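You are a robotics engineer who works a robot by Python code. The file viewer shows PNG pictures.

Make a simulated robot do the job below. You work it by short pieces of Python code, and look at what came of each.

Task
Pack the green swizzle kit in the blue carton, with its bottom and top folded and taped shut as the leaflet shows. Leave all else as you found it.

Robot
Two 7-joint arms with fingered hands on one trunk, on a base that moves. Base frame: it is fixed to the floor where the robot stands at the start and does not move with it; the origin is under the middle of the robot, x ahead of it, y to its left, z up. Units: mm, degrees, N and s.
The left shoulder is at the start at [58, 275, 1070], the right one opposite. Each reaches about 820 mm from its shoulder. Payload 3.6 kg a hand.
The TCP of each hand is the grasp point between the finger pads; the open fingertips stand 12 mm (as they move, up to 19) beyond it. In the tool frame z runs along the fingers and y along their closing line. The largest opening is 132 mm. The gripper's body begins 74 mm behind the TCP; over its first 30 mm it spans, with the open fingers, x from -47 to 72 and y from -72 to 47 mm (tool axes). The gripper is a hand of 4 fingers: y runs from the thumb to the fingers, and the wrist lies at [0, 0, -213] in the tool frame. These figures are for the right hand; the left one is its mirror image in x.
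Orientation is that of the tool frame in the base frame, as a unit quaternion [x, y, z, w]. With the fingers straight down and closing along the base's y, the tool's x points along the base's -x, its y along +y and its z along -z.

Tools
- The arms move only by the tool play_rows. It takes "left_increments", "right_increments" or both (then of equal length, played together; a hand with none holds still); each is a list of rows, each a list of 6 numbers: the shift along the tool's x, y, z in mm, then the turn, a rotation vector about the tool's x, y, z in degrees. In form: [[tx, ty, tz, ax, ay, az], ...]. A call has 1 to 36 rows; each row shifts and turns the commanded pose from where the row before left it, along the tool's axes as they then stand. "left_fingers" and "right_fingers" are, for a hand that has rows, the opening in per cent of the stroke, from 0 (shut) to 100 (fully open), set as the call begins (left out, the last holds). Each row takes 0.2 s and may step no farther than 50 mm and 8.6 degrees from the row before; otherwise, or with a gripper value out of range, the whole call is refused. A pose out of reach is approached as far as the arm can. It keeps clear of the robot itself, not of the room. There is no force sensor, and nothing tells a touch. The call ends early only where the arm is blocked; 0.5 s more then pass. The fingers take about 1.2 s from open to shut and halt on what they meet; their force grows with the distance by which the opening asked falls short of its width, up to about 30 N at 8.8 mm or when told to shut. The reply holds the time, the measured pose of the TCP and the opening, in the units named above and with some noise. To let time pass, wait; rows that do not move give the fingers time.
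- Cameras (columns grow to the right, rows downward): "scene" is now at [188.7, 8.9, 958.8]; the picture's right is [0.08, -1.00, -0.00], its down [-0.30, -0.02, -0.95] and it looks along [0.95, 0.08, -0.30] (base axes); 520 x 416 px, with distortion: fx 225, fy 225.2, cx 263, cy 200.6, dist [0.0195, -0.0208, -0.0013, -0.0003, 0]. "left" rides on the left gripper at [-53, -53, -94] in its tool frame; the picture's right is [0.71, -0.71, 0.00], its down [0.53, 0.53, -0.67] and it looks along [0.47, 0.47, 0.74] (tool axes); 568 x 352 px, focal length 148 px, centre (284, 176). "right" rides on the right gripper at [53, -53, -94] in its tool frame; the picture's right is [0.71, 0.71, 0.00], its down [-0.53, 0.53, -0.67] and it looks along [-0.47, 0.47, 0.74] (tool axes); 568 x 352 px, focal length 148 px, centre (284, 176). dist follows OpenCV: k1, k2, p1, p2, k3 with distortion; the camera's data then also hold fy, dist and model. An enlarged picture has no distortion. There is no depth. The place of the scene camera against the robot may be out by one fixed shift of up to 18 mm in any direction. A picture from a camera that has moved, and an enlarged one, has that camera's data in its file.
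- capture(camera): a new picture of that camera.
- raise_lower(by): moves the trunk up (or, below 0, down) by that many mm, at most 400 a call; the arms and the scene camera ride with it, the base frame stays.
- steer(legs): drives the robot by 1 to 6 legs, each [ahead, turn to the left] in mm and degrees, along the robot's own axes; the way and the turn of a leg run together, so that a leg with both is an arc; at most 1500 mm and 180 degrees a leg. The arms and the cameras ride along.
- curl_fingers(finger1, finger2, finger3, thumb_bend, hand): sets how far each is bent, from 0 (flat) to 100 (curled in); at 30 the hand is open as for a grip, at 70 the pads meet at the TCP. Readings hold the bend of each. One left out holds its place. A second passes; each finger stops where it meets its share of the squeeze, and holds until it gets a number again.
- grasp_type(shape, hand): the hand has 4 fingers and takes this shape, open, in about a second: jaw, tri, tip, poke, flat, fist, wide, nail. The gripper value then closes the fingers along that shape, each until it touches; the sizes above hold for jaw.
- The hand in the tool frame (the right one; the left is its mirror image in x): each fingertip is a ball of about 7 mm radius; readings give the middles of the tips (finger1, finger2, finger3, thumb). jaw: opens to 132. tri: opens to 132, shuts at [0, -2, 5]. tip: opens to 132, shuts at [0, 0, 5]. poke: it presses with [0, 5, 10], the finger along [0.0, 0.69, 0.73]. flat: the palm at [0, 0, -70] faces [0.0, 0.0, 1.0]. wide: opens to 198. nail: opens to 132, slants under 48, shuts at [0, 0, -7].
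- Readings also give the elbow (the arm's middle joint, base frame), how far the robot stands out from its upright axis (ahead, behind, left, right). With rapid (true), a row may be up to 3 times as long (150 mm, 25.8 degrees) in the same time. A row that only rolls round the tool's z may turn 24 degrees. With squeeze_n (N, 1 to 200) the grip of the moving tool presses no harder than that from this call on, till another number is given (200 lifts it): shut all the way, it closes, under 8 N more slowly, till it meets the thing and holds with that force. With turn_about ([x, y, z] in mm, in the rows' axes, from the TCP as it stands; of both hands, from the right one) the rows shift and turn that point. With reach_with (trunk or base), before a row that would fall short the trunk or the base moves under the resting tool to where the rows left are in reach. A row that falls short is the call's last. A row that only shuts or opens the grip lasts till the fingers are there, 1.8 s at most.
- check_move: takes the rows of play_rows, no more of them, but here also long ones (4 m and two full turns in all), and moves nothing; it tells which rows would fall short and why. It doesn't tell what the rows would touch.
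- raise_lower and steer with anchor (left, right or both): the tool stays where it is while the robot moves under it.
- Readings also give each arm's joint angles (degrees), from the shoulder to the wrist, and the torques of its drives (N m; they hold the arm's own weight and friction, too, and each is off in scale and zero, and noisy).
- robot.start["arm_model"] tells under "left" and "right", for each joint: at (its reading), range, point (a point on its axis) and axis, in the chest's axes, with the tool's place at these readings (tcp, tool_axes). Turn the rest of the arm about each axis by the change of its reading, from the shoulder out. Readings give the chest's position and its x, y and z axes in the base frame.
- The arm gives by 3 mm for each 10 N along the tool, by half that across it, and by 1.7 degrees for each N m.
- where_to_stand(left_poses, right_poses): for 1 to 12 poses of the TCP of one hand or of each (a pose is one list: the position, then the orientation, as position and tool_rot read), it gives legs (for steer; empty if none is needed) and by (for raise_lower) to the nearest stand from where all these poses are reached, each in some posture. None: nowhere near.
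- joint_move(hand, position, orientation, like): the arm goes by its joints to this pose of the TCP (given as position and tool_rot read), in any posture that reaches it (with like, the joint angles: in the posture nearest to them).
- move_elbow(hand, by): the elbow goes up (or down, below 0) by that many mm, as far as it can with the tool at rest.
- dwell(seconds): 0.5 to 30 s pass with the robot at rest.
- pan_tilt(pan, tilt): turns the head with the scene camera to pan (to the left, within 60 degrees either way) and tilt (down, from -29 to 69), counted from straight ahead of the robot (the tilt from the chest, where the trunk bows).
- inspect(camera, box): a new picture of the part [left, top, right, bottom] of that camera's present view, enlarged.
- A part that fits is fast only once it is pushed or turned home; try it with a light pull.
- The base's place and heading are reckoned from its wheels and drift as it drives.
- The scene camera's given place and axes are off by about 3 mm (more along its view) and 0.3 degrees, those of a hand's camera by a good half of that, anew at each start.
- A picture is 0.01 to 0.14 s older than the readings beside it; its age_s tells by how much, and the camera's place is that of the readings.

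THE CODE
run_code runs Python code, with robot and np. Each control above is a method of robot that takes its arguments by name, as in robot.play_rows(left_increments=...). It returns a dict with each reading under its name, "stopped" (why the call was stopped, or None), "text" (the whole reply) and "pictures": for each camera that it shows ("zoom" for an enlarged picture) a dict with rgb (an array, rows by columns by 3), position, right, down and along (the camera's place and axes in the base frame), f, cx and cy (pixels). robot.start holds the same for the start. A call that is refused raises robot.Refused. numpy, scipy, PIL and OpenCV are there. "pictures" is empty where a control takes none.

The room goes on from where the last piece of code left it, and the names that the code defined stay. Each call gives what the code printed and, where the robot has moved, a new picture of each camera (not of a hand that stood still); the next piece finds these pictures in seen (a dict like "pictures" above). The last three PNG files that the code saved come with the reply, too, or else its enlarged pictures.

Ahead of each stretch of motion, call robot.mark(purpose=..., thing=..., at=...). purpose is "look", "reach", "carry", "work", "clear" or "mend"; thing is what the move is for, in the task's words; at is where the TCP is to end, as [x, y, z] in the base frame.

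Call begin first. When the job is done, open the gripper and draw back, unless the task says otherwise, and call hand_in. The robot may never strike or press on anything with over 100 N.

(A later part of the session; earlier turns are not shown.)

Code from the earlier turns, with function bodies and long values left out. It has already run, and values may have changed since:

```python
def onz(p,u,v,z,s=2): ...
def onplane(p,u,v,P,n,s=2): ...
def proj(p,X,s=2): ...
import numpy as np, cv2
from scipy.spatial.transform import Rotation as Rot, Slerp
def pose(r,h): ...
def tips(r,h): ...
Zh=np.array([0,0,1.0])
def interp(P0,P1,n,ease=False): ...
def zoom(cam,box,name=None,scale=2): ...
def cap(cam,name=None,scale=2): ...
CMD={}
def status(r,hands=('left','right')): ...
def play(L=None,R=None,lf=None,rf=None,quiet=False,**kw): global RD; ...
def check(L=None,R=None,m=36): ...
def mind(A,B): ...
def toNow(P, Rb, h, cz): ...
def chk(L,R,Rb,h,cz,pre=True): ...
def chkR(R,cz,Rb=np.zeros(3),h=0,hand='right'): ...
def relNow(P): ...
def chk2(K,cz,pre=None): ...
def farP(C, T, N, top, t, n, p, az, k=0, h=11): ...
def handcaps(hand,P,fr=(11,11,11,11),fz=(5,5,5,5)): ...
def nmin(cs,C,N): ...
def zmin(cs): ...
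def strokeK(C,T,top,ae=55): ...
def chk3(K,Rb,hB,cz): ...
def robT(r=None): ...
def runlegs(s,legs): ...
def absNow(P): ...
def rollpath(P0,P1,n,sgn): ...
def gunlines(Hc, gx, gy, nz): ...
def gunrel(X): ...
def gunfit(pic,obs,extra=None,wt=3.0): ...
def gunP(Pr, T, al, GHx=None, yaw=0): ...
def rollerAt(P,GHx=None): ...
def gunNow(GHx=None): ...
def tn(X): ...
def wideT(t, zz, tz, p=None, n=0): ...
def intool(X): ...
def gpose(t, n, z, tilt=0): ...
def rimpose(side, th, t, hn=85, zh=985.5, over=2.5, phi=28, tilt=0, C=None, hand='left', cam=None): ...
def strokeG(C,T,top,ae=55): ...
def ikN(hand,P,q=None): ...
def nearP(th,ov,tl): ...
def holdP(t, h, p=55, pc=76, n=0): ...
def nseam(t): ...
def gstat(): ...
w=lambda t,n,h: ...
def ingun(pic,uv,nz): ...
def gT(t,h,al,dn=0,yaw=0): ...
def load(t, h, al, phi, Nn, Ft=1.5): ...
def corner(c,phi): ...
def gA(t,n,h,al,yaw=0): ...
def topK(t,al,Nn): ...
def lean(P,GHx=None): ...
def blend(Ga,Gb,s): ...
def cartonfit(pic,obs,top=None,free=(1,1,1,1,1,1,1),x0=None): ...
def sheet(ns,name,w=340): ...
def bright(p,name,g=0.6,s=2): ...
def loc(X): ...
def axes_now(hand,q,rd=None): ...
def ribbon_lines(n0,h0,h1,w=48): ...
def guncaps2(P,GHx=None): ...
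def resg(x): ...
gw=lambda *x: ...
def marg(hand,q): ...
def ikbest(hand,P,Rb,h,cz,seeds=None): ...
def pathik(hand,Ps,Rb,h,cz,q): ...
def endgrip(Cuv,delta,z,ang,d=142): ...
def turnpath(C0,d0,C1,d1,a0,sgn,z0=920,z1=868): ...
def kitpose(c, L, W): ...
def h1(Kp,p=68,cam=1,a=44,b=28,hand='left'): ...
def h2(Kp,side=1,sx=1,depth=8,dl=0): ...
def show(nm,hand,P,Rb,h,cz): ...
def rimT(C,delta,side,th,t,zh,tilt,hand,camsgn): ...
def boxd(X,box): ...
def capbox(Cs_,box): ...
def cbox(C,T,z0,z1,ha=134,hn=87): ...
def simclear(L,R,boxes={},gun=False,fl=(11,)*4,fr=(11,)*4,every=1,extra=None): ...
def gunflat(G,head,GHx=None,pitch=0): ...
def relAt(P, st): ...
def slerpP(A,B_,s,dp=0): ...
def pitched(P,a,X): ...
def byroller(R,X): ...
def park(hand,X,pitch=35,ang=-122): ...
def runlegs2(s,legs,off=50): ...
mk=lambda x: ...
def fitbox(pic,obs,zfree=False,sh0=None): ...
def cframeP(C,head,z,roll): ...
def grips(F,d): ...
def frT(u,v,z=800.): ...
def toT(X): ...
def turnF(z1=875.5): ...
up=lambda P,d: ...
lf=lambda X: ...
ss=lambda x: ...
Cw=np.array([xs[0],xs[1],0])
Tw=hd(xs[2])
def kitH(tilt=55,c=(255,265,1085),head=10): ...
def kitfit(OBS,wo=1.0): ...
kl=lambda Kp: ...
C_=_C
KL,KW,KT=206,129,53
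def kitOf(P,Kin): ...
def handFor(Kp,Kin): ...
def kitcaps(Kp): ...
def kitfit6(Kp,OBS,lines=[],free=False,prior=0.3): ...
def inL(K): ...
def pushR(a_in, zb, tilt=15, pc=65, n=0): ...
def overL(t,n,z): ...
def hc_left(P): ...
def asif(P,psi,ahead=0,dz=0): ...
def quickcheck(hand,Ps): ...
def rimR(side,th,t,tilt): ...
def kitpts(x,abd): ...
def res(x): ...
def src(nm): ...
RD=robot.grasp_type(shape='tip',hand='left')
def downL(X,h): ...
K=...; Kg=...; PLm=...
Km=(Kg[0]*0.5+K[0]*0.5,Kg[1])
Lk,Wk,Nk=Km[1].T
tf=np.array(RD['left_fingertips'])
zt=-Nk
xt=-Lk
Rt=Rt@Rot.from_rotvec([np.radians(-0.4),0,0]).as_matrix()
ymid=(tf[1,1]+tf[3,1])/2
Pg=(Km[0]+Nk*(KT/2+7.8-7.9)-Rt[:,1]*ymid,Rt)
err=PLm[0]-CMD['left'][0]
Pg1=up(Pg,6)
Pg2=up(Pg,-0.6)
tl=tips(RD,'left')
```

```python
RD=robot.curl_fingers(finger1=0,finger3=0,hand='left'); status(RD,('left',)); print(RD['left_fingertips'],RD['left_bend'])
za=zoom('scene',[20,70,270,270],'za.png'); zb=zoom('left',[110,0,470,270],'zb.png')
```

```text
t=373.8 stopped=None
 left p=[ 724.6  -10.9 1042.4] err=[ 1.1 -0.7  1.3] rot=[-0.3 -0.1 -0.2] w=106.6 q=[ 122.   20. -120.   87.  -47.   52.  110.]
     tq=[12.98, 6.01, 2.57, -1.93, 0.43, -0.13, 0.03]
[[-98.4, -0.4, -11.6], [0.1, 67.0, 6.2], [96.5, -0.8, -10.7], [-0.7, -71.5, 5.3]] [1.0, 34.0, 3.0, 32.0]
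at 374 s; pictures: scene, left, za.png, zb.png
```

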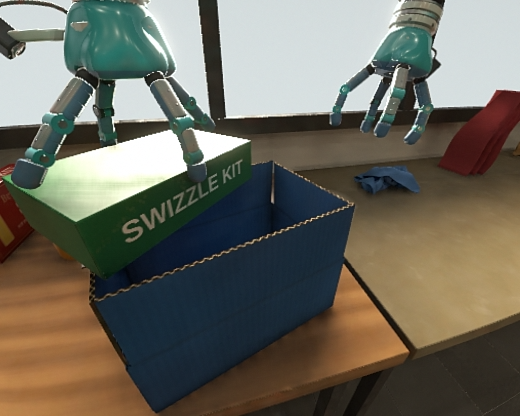

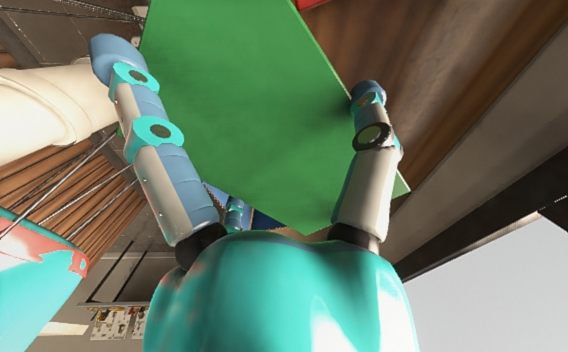

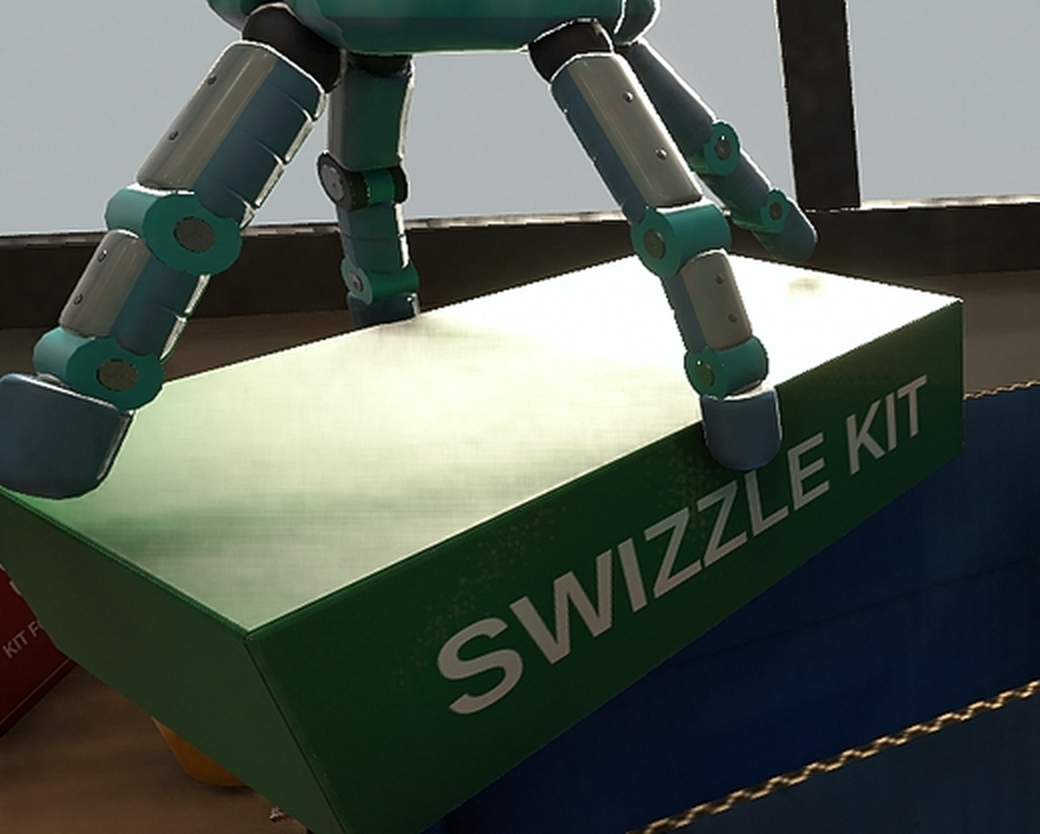

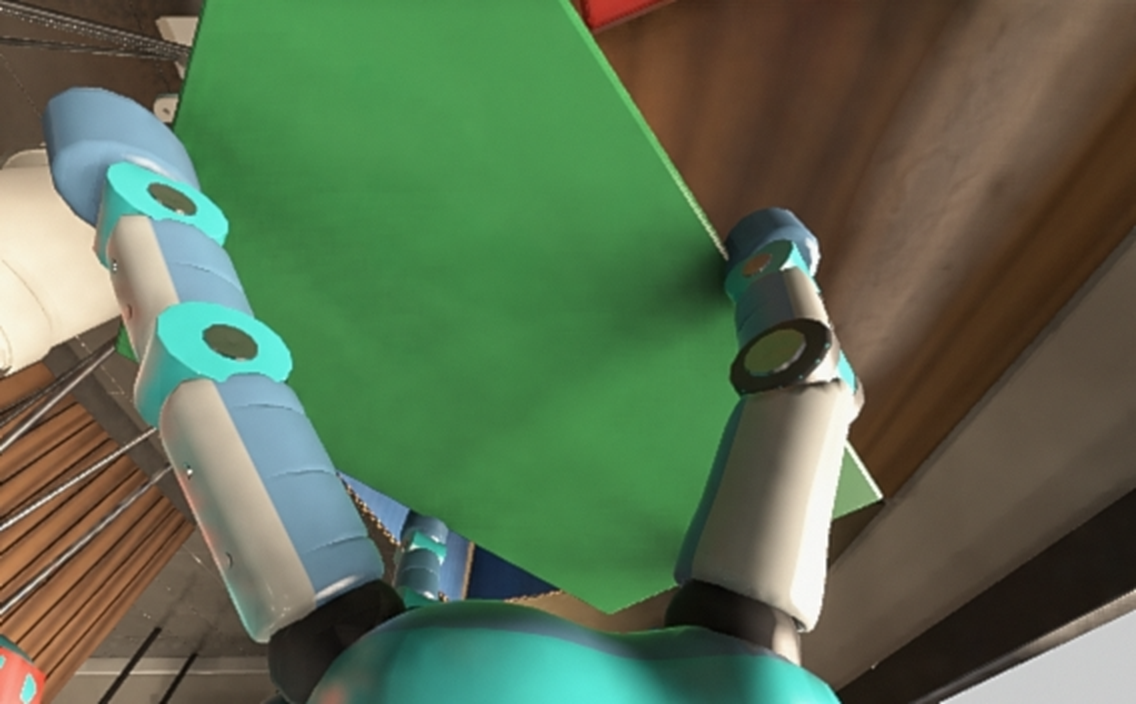

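```python
def greenmask(p):
    a=np.asarray(p['rgb']).astype(int); return (a[...,1]>a[...,0]+25)&(a[...,1]>a[...,2]+20)&(a[...,2]<110)
m0=greenmask(zb).sum()
robot.mark(purpose='carry',thing='green swizzle kit, into the blue carton',at=[726,-80,856])
r=play(interp(CMD['left'],up(CMD['left'],11),2),None); print(RD['left_fingertips'])
zc=zoom('left',[110,0,470,270],'zc.png'); t0=RD['time']
import time; time.sleep(0.8)
zd=zoom('left',[110,0,470,270],'zd.png'); za=zoom('scene',[20,70,270,270],'za.png')
print(m0,greenmask(zc).sum(),greenmask(zd).sum())
```

```text
t=374.7 stopped=None
 left p=[ 724.4  -10.8 1049.7] err=[ 0.9 -0.6 -2.4] rot=[-0.2  0.3 -0. ] w=106.4 q=[ 123.   20. -120.   87.  -46.   53.  109.]
     tq=[17.84, 9.77, 3.75, -3.55, 0.02, 0.3, -0.07]
[[-98.4, -0.4, -11.6], [0.1, 67.0, 6.2], [96.5, -0.8, -10.7], [-0.4, -70.1, 5.9]]
60577 60154 60193
at 375 s; pictures: scene, left, zc.png, zd.png, za.png
```

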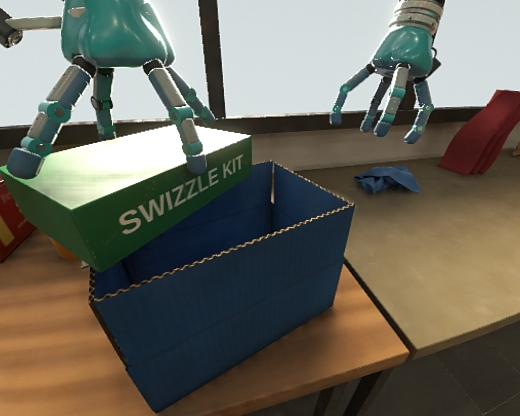

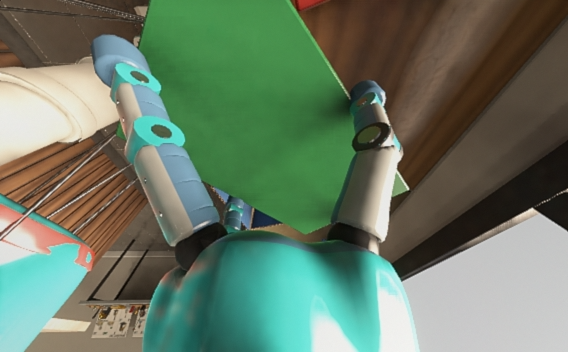

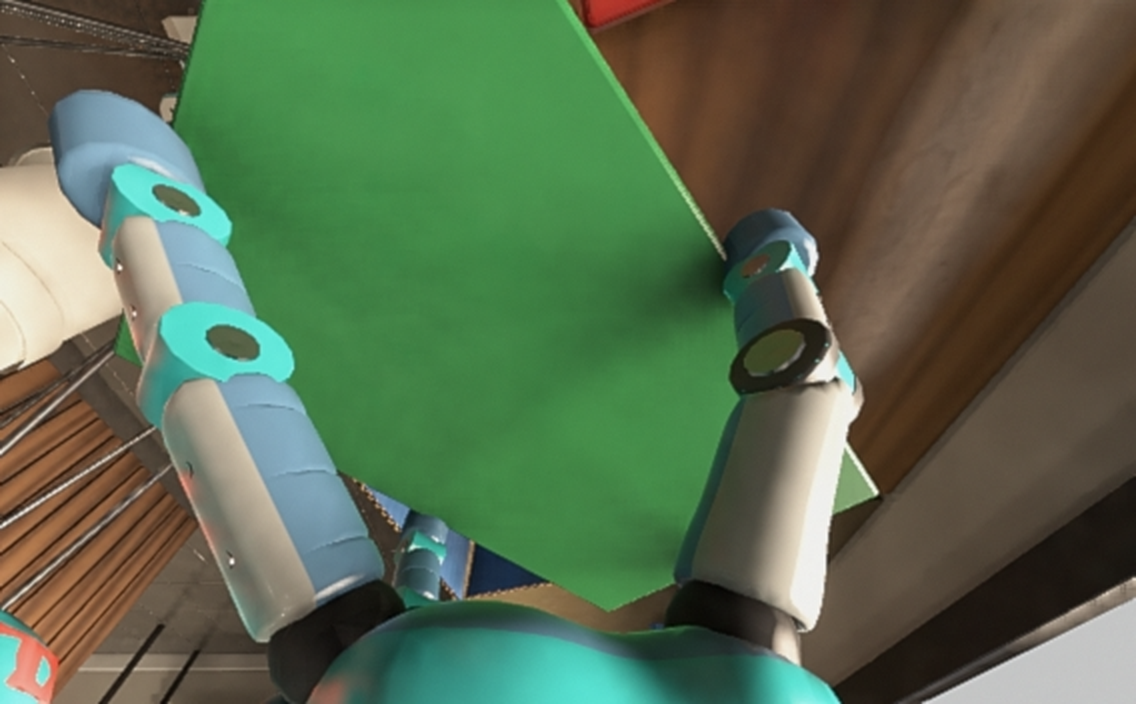

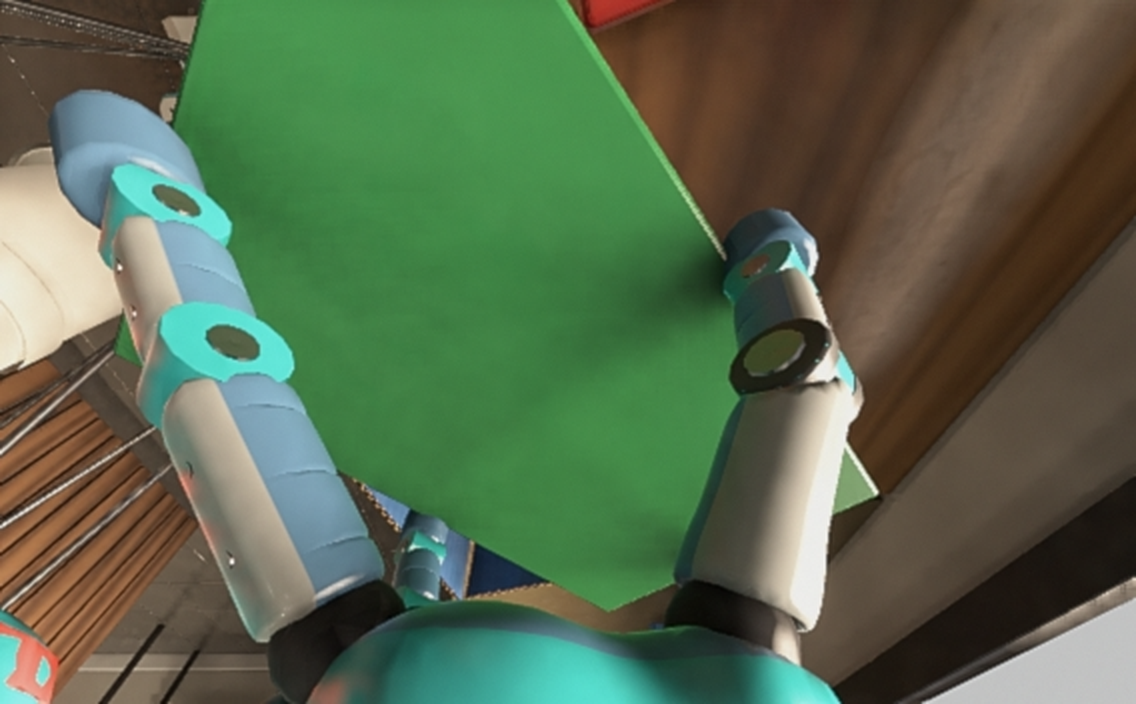

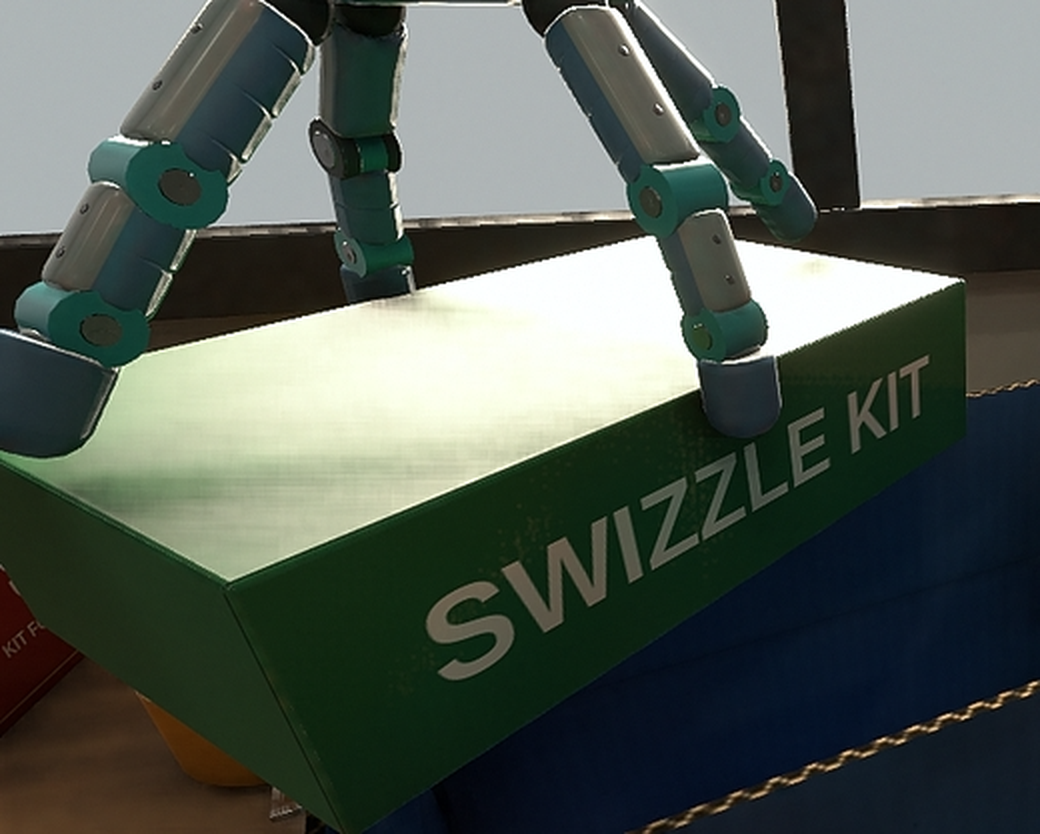

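```python
Cw_old=Cw.copy(); Cw=np.array([724.8,-82.5,0.]) if len(Cw)==3 else np.array([724.8,-82.5])
Cw[2:]=Cw_old[2:]
P1=overL(0,-1.7,1056); L0=CMD['left']
Lr=[slerpP(L0,P1,s,Zh*7*np.sin(np.pi*min(1,s*1.0)**0.6)) for s in (0.5-0.5*np.cos(np.pi*np.arange(1,11)/10))]
print([round(P[0][2]) for P in Lr])
if check(Lr,None):
    r=play(Lr,None); print(RD['left_fingertips'])
    ps=cap('scene','s.png'); pl=cap('left','l.png'); zr=zoom('right',[200,100,370,290],'zr.png')
```

```text
[1055, 1057, 1060, 1060, 1060, 1059, 1058, 1057, 1056, 1056]
every row is in reach (10 rows)
t=377.1 stopped=None
 left p=[ 723.2  -82.4 1055.7] err=[-0.1  1.  -0.3] rot=[ 0.1 -0.2 -0.1] w=106.4 q=[ 120.   13. -110.   78.  -50.   60.   85.]
     tq=[16.75, 10.32, 3.94, -3.42, -0.05, -0.01, 0.05]
[[-98.4, -0.4, -11.6], [0.1, 67.0, 6.2], [96.5, -0.8, -10.7], [-0.4, -70.1, 5.9]]
at 377 s; pictures: scene, left, s.png, l.png, zr.png
```

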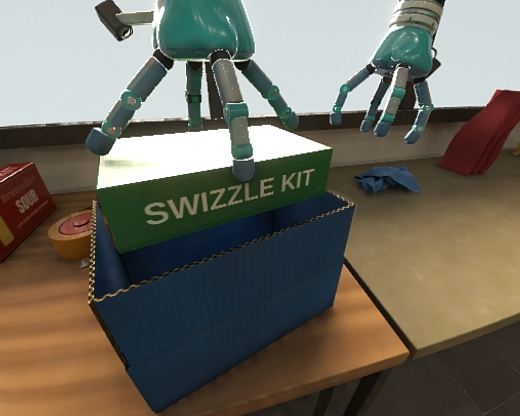

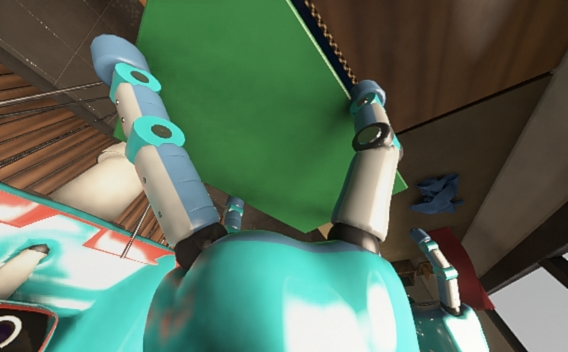

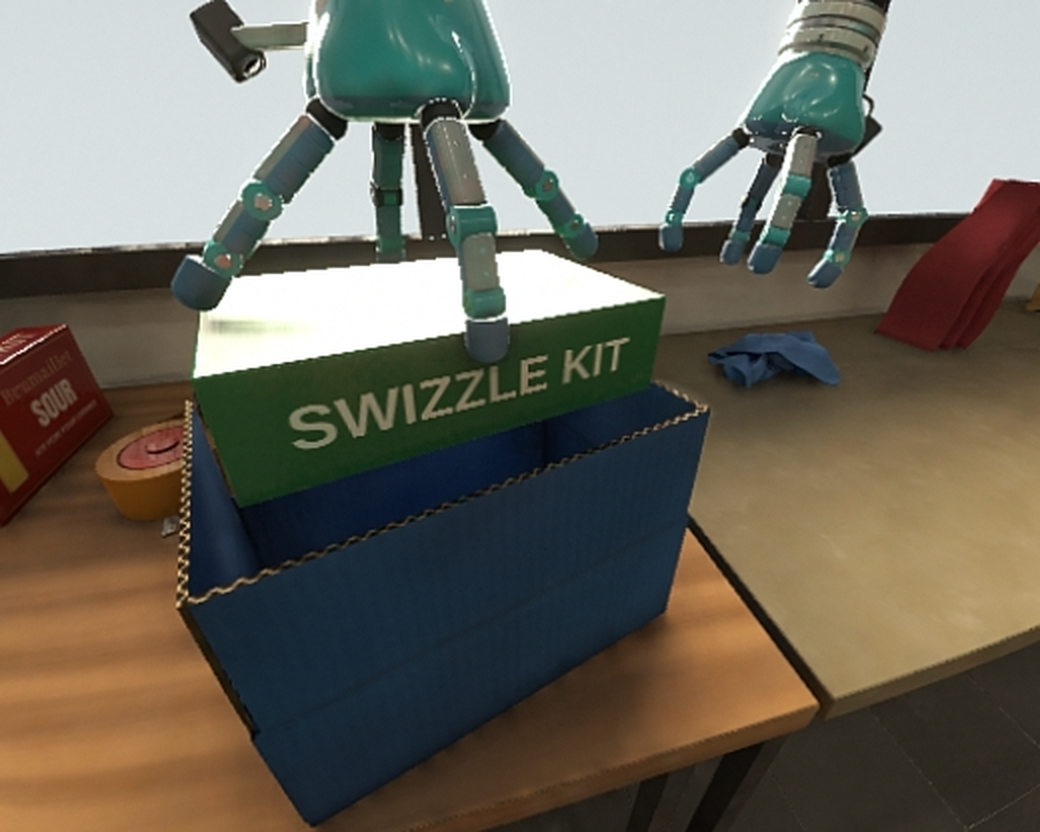

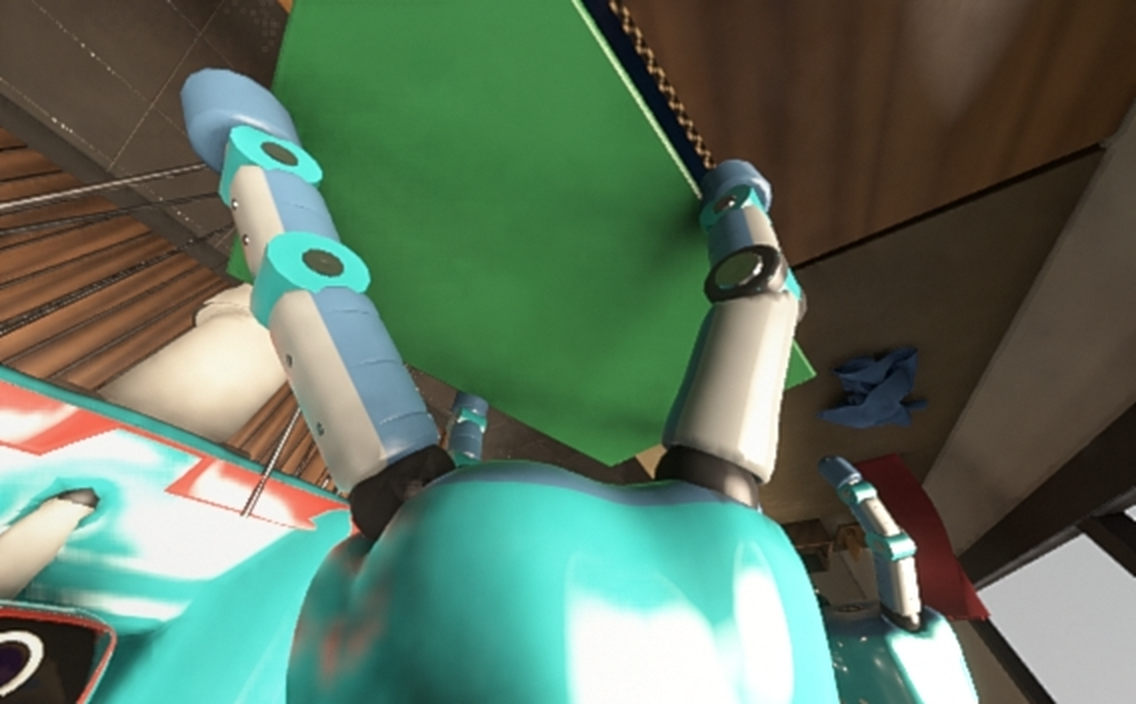

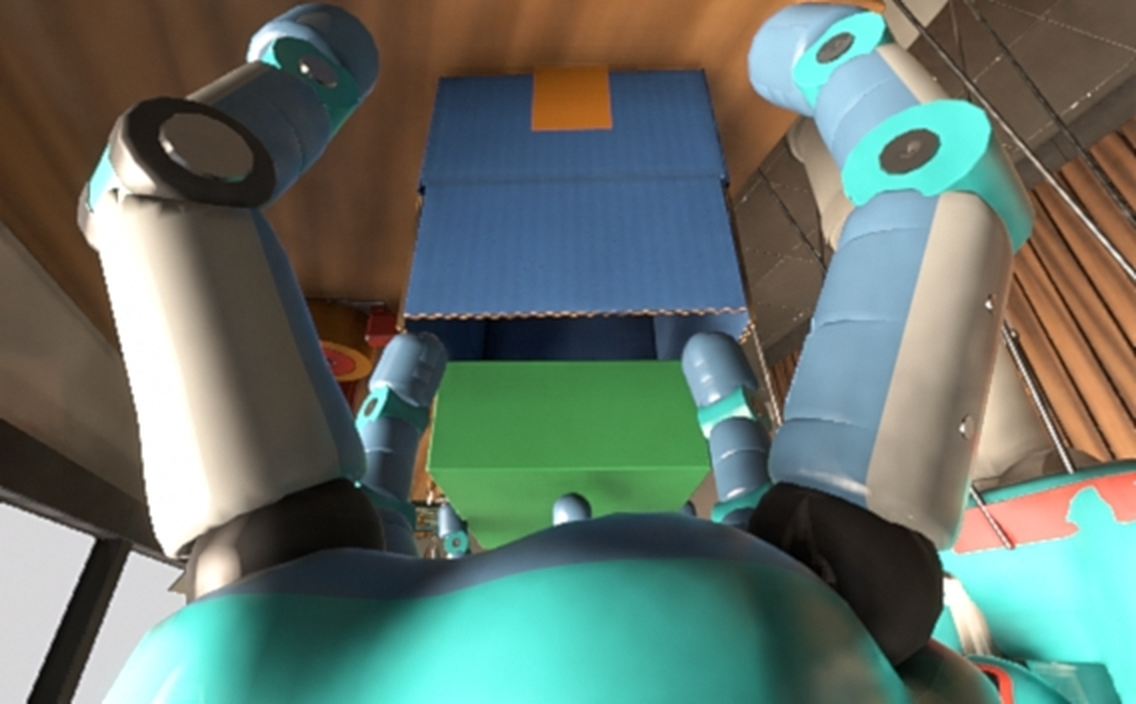

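```python
PLm=pose(RD,'left')
for uv in ((613,2),(660,78),(708,162)):
    X=onz(C_(pl),*uv,988); print('far rim in left tool',(PLm[1].T@(X-PLm[0])).round(1))
for uv,z in (((400,322),987),((752,322),987),((441,78),799),((705,70),799),((420,187),902),((728,180),902)):
    print(tn(onz(C_(zr),*uv,z)).round(1))
for uv in ((428,469),(710,467)): print('kit',tn(onz(C_(zr),*uv,1055.7)).round(1), tn(onplane(C_(zr),*uv,PLm[0]-103*Tw,Tw)).round(1))
print('tcp',tn(PLm[0]).round(1))
zc=zoom('scene',[80,0,170,72],'zc.png')
cp=PLm[0]+PLm[1]@np.array([-53,-53,-94.]); print(proj(C_(zc),cp))
zr2=zoom('right',[130,180,420,352],'zr2.png')
```

```text
far rim in left tool [-58.2 -79.3  68.1]
far rim in left tool [-29.4 -79.9  68.1]
far rim in left tool [ 11.  -79.5  68.1]
[-130.5   81.5   82. ]
[-130.5  -87.3   82. ]
[-127.8   85.5 -106. ]
[-134.   -90.2 -106. ]
[-132.8   83.6   -3. ]
[-138.5  -87.6   -3. ]
kit [-129.6   58.9  150.7] [-102.1   65.6  143.6]
kit [-132.8  -56.8  150.7] [-102.1  -64.7  142.7]
tcp [  0.9  -1.3 150.7]
[[572.6 386.5]]
at 377 s; pictures: zc.png, zr2.png
```

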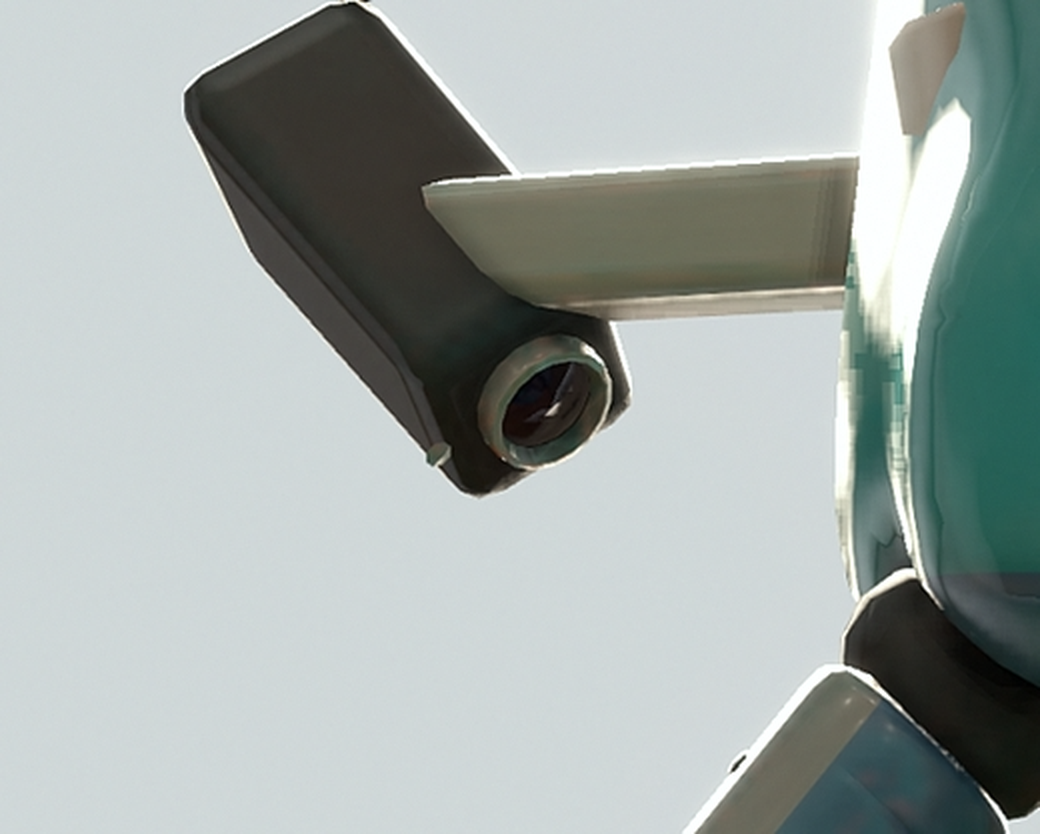

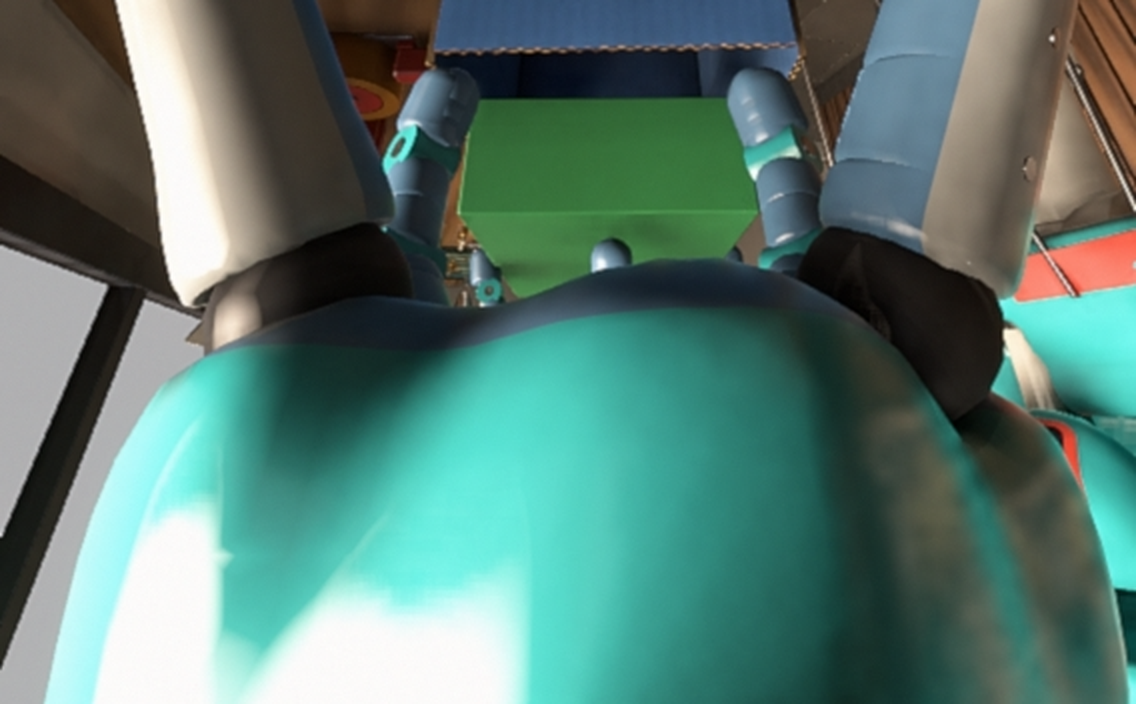

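```python
P2=overL(0,-6,1035); P3=overL(0,-6,885)
zs=[1052,1043,1030,1014,996,977,958,939,921,905,893,886]
Lr=[overL(0,-6 if i>0 else -4.5,z) for i,z in enumerate(zs)]
if check(Lr,None):
    r=play(Lr,None); print(RD['left_fingertips'],tn(pose(RD,'left')[0]).round(1))
    ps=cap('scene','s.png'); pl=cap('left','l.png'); zr=zoom('right',[200,100,370,290],'zr.png')
```

```text
every row is in reach (12 rows)
t=380.0 stopped=None
 left p=[719.9 -85.7 885. ] err=[ 0.2 -0.1 -1. ] rot=[ 0.1 -0.1  0.1] w=106.3 q=[ 102.    1. -118.   70.  -62.   49.   89.]
     tq=[17.55, 8.34, 4.07, -2.09, -0.04, 0.11, 0.02]
[[-98.4, -0.4, -11.6], [0.1, 67.0, 6.2], [96.5, -0.8, -10.7], [-0.4, -70.1, 5.9]] [ -0.2  -5.8 -20. ]
at 380 s; pictures: scene, left, s.png, l.png, zr.png
```

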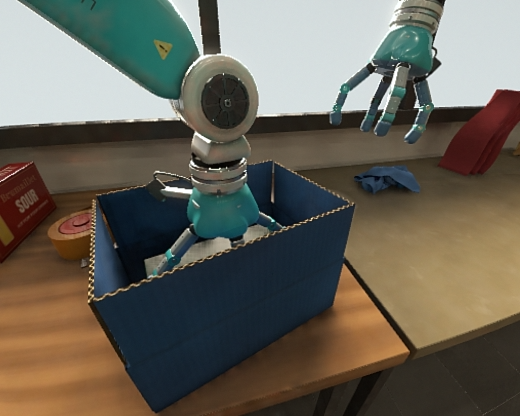

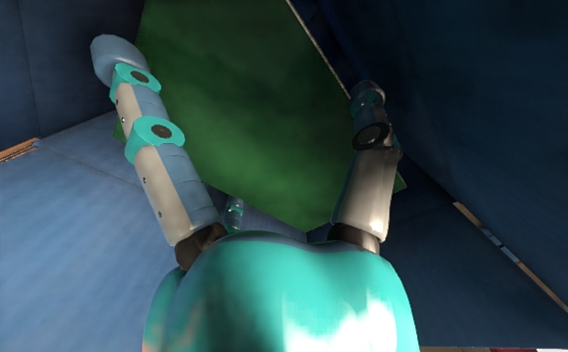

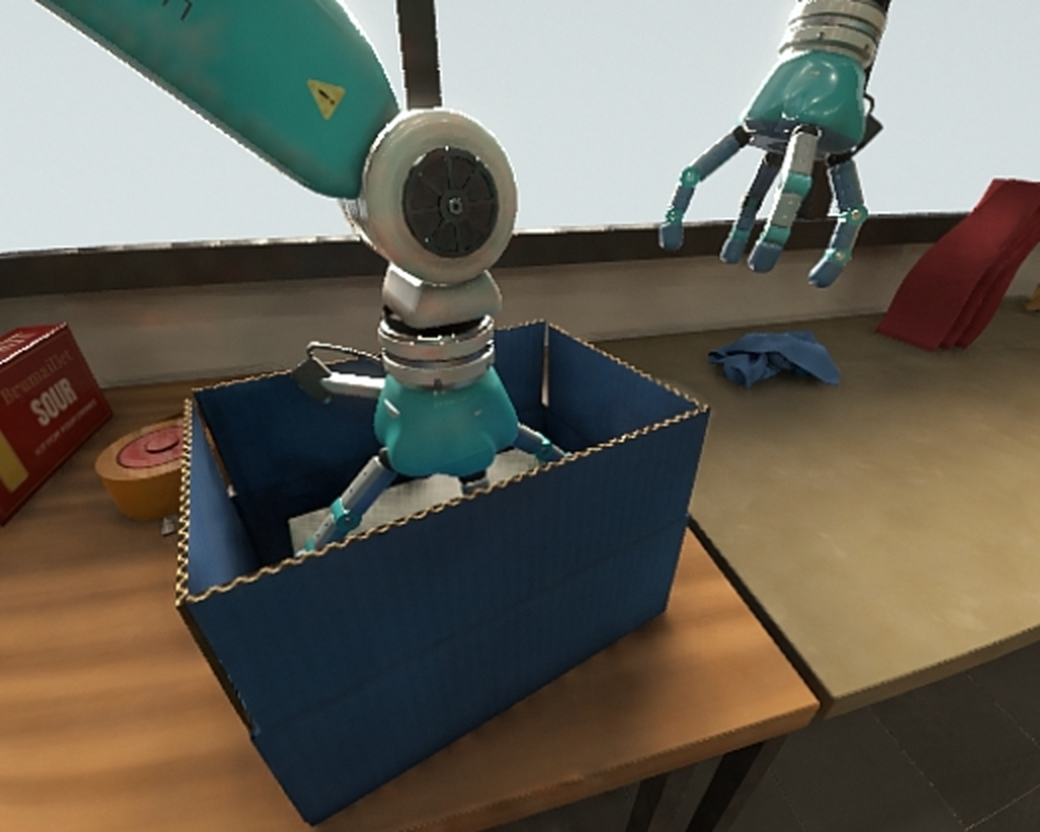

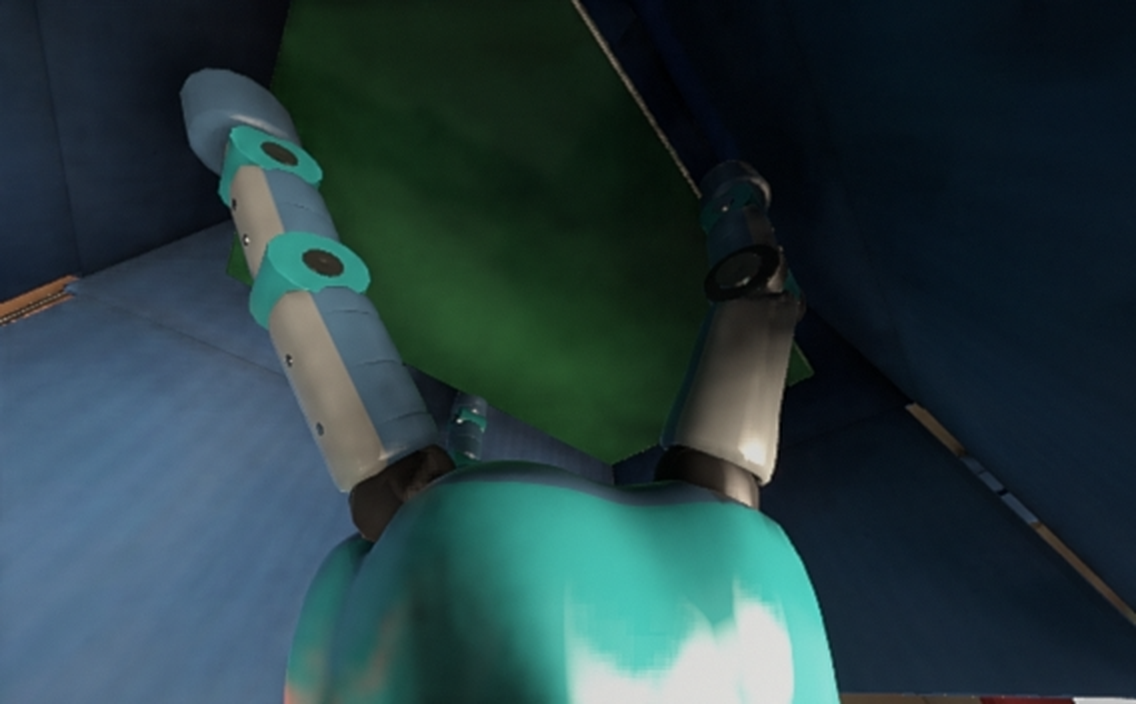

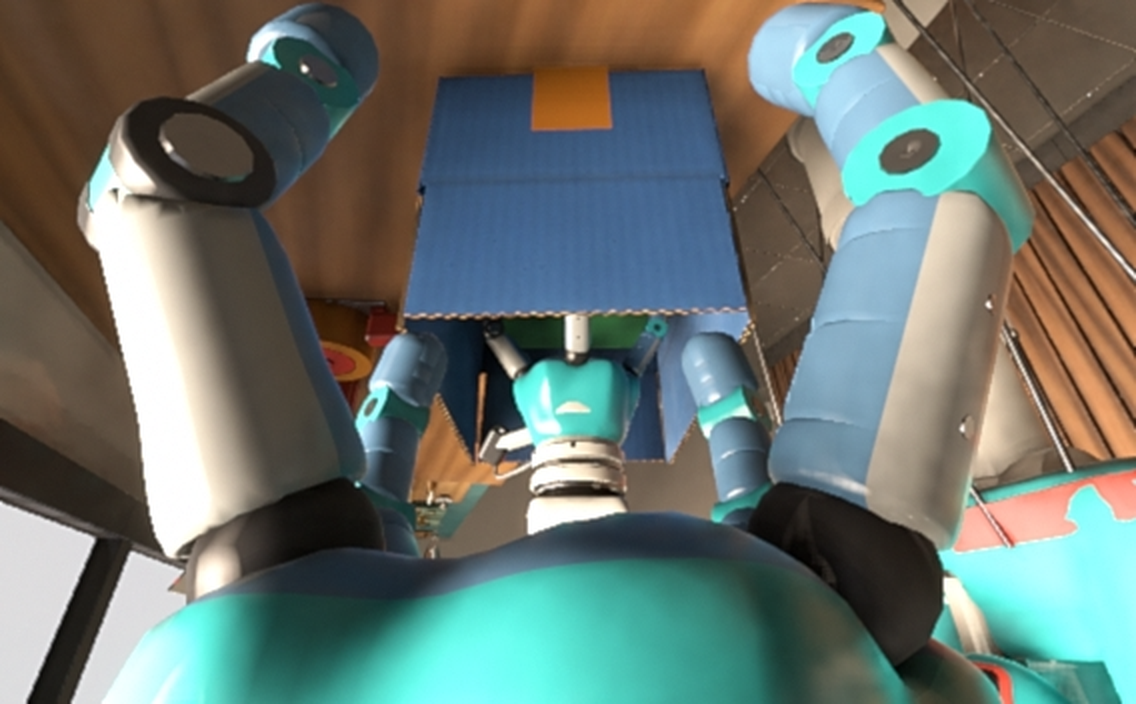

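```python
Lr=[overL(0,-6,z) for z in (877,869,863,859,857)]
if check(Lr,None):
    r=play(Lr,None); print(RD['left_fingertips'],tn(pose(RD,'left')[0]).round(1))
    pl=cap('left','l.png'); zr=zoom('right',[200,100,370,290],'zr.png')
```

```text
every row is in reach (5 rows)
t=381.3 stopped=None
 left p=[720.2 -86.7 862.1] err=[ 0.5 -1.1  5.1] rot=[ 0.  -0.2  0.1] w=106.2 q=[  98.   -0. -118.   66.  -65.   49.   89.]
     tq=[12.78, 5.38, 2.23, -1.4, -0.22, -0.14, 0.03]
[[-98.4, -0.4, -11.6], [0.1, 67.0, 6.2], [96.5, -0.8, -10.7], [-0.4, -70.1, 5.9]] [ -1.2  -6.1 -42.9]
at 381 s; pictures: scene, left, l.png, zr.png
```

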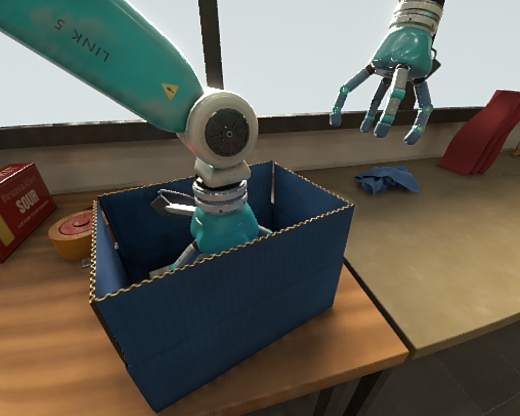

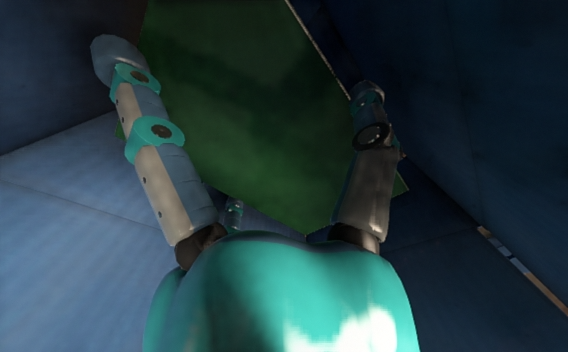

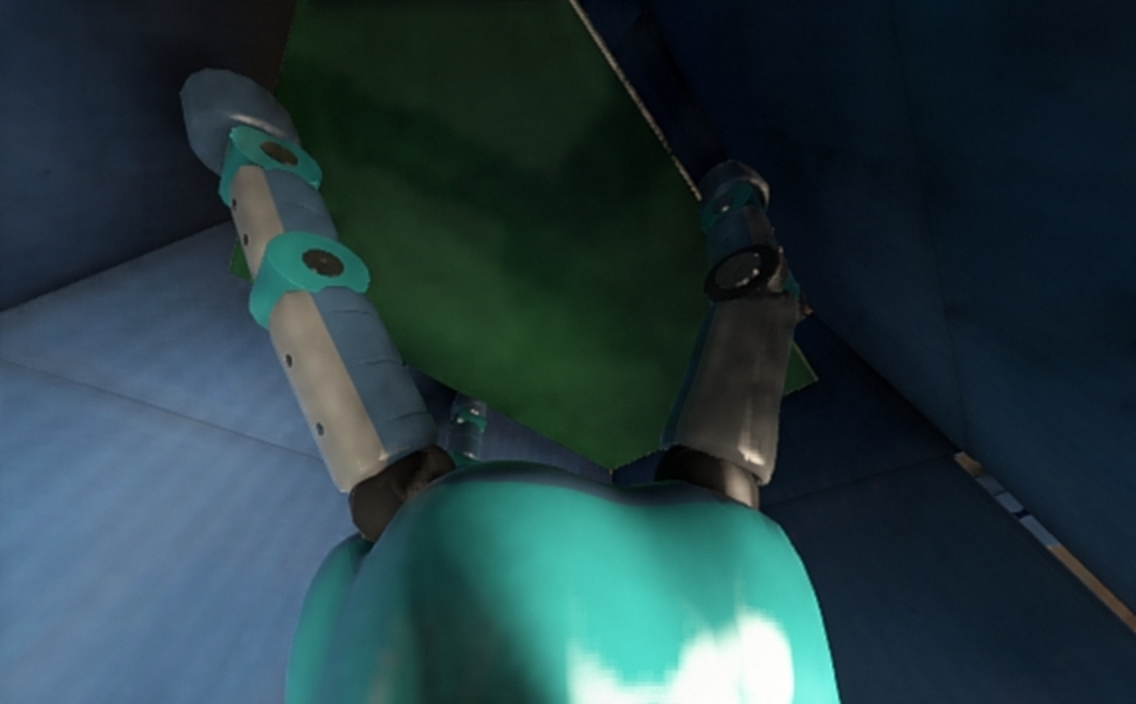

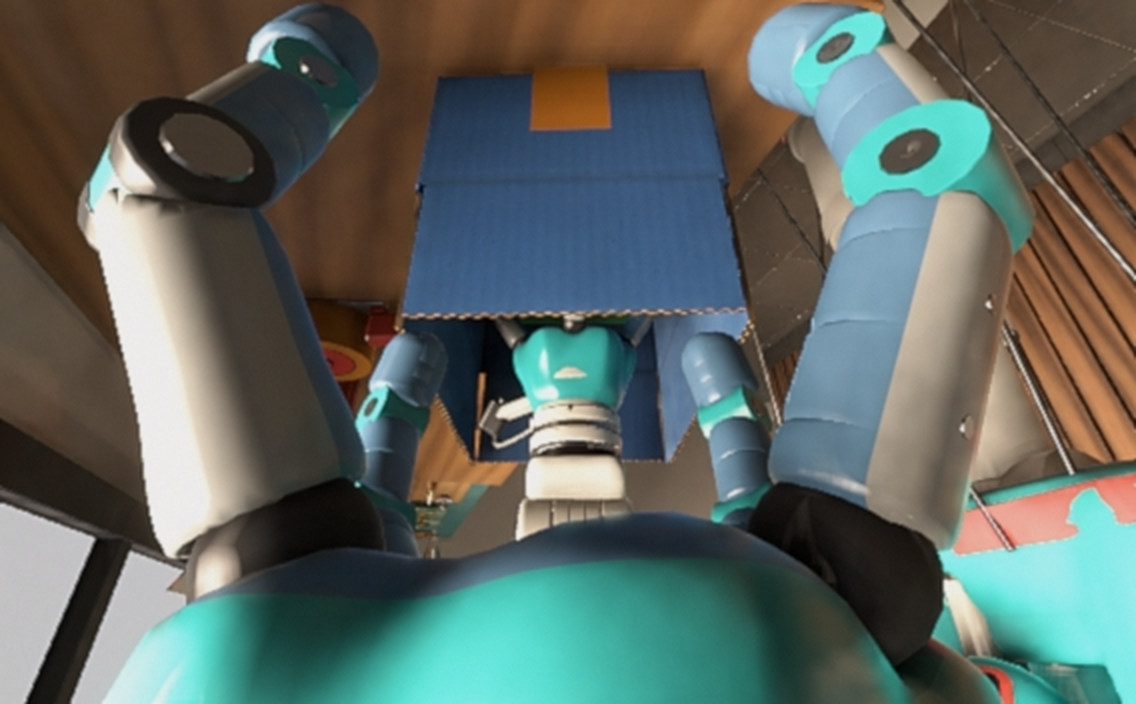

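```python
Lr=[overL(0,-6,z) for z in (861,862,863,872,890,915,943,970,992,1006,1012)]
if check(Lr,None):
    robot.mark(purpose='clear',thing='green swizzle kit, lying in the blue carton',at=[float(v) for v in Lr[-1][0].round()])
    r=play(Lr,None,lf=100); print(RD['left_fingertips'],tn(pose(RD,'left')[0]).round(1))
    ps=cap('scene','s.png'); pl=cap('left','l.png'); zr=zoom('right',[240,120,330,240],'zr.png')
```

```text
every row is in reach (11 rows)
t=383.9 stopped=None
 left p=[ 722.   -84.7 1011.3] err=[ 2.3  0.9 -0.7] rot=[ 0.1 -0.2  0.1] w=131.6 q=[ 114.   11. -109.   78.  -58.   59.   90.]
     tq=[14.78, 7.19, 3.8, -2.29, 0.06, 0.23, -0.02]
[[-97.3, 0.1, -9.6], [-0.9, 71.6, 5.6], [96.3, -0.4, -10.1], [0.5, -72.3, 5.4]] [ -0.4  -3.5 106.3]
at 384 s; pictures: scene, left, s.png, l.png, zr.png
```

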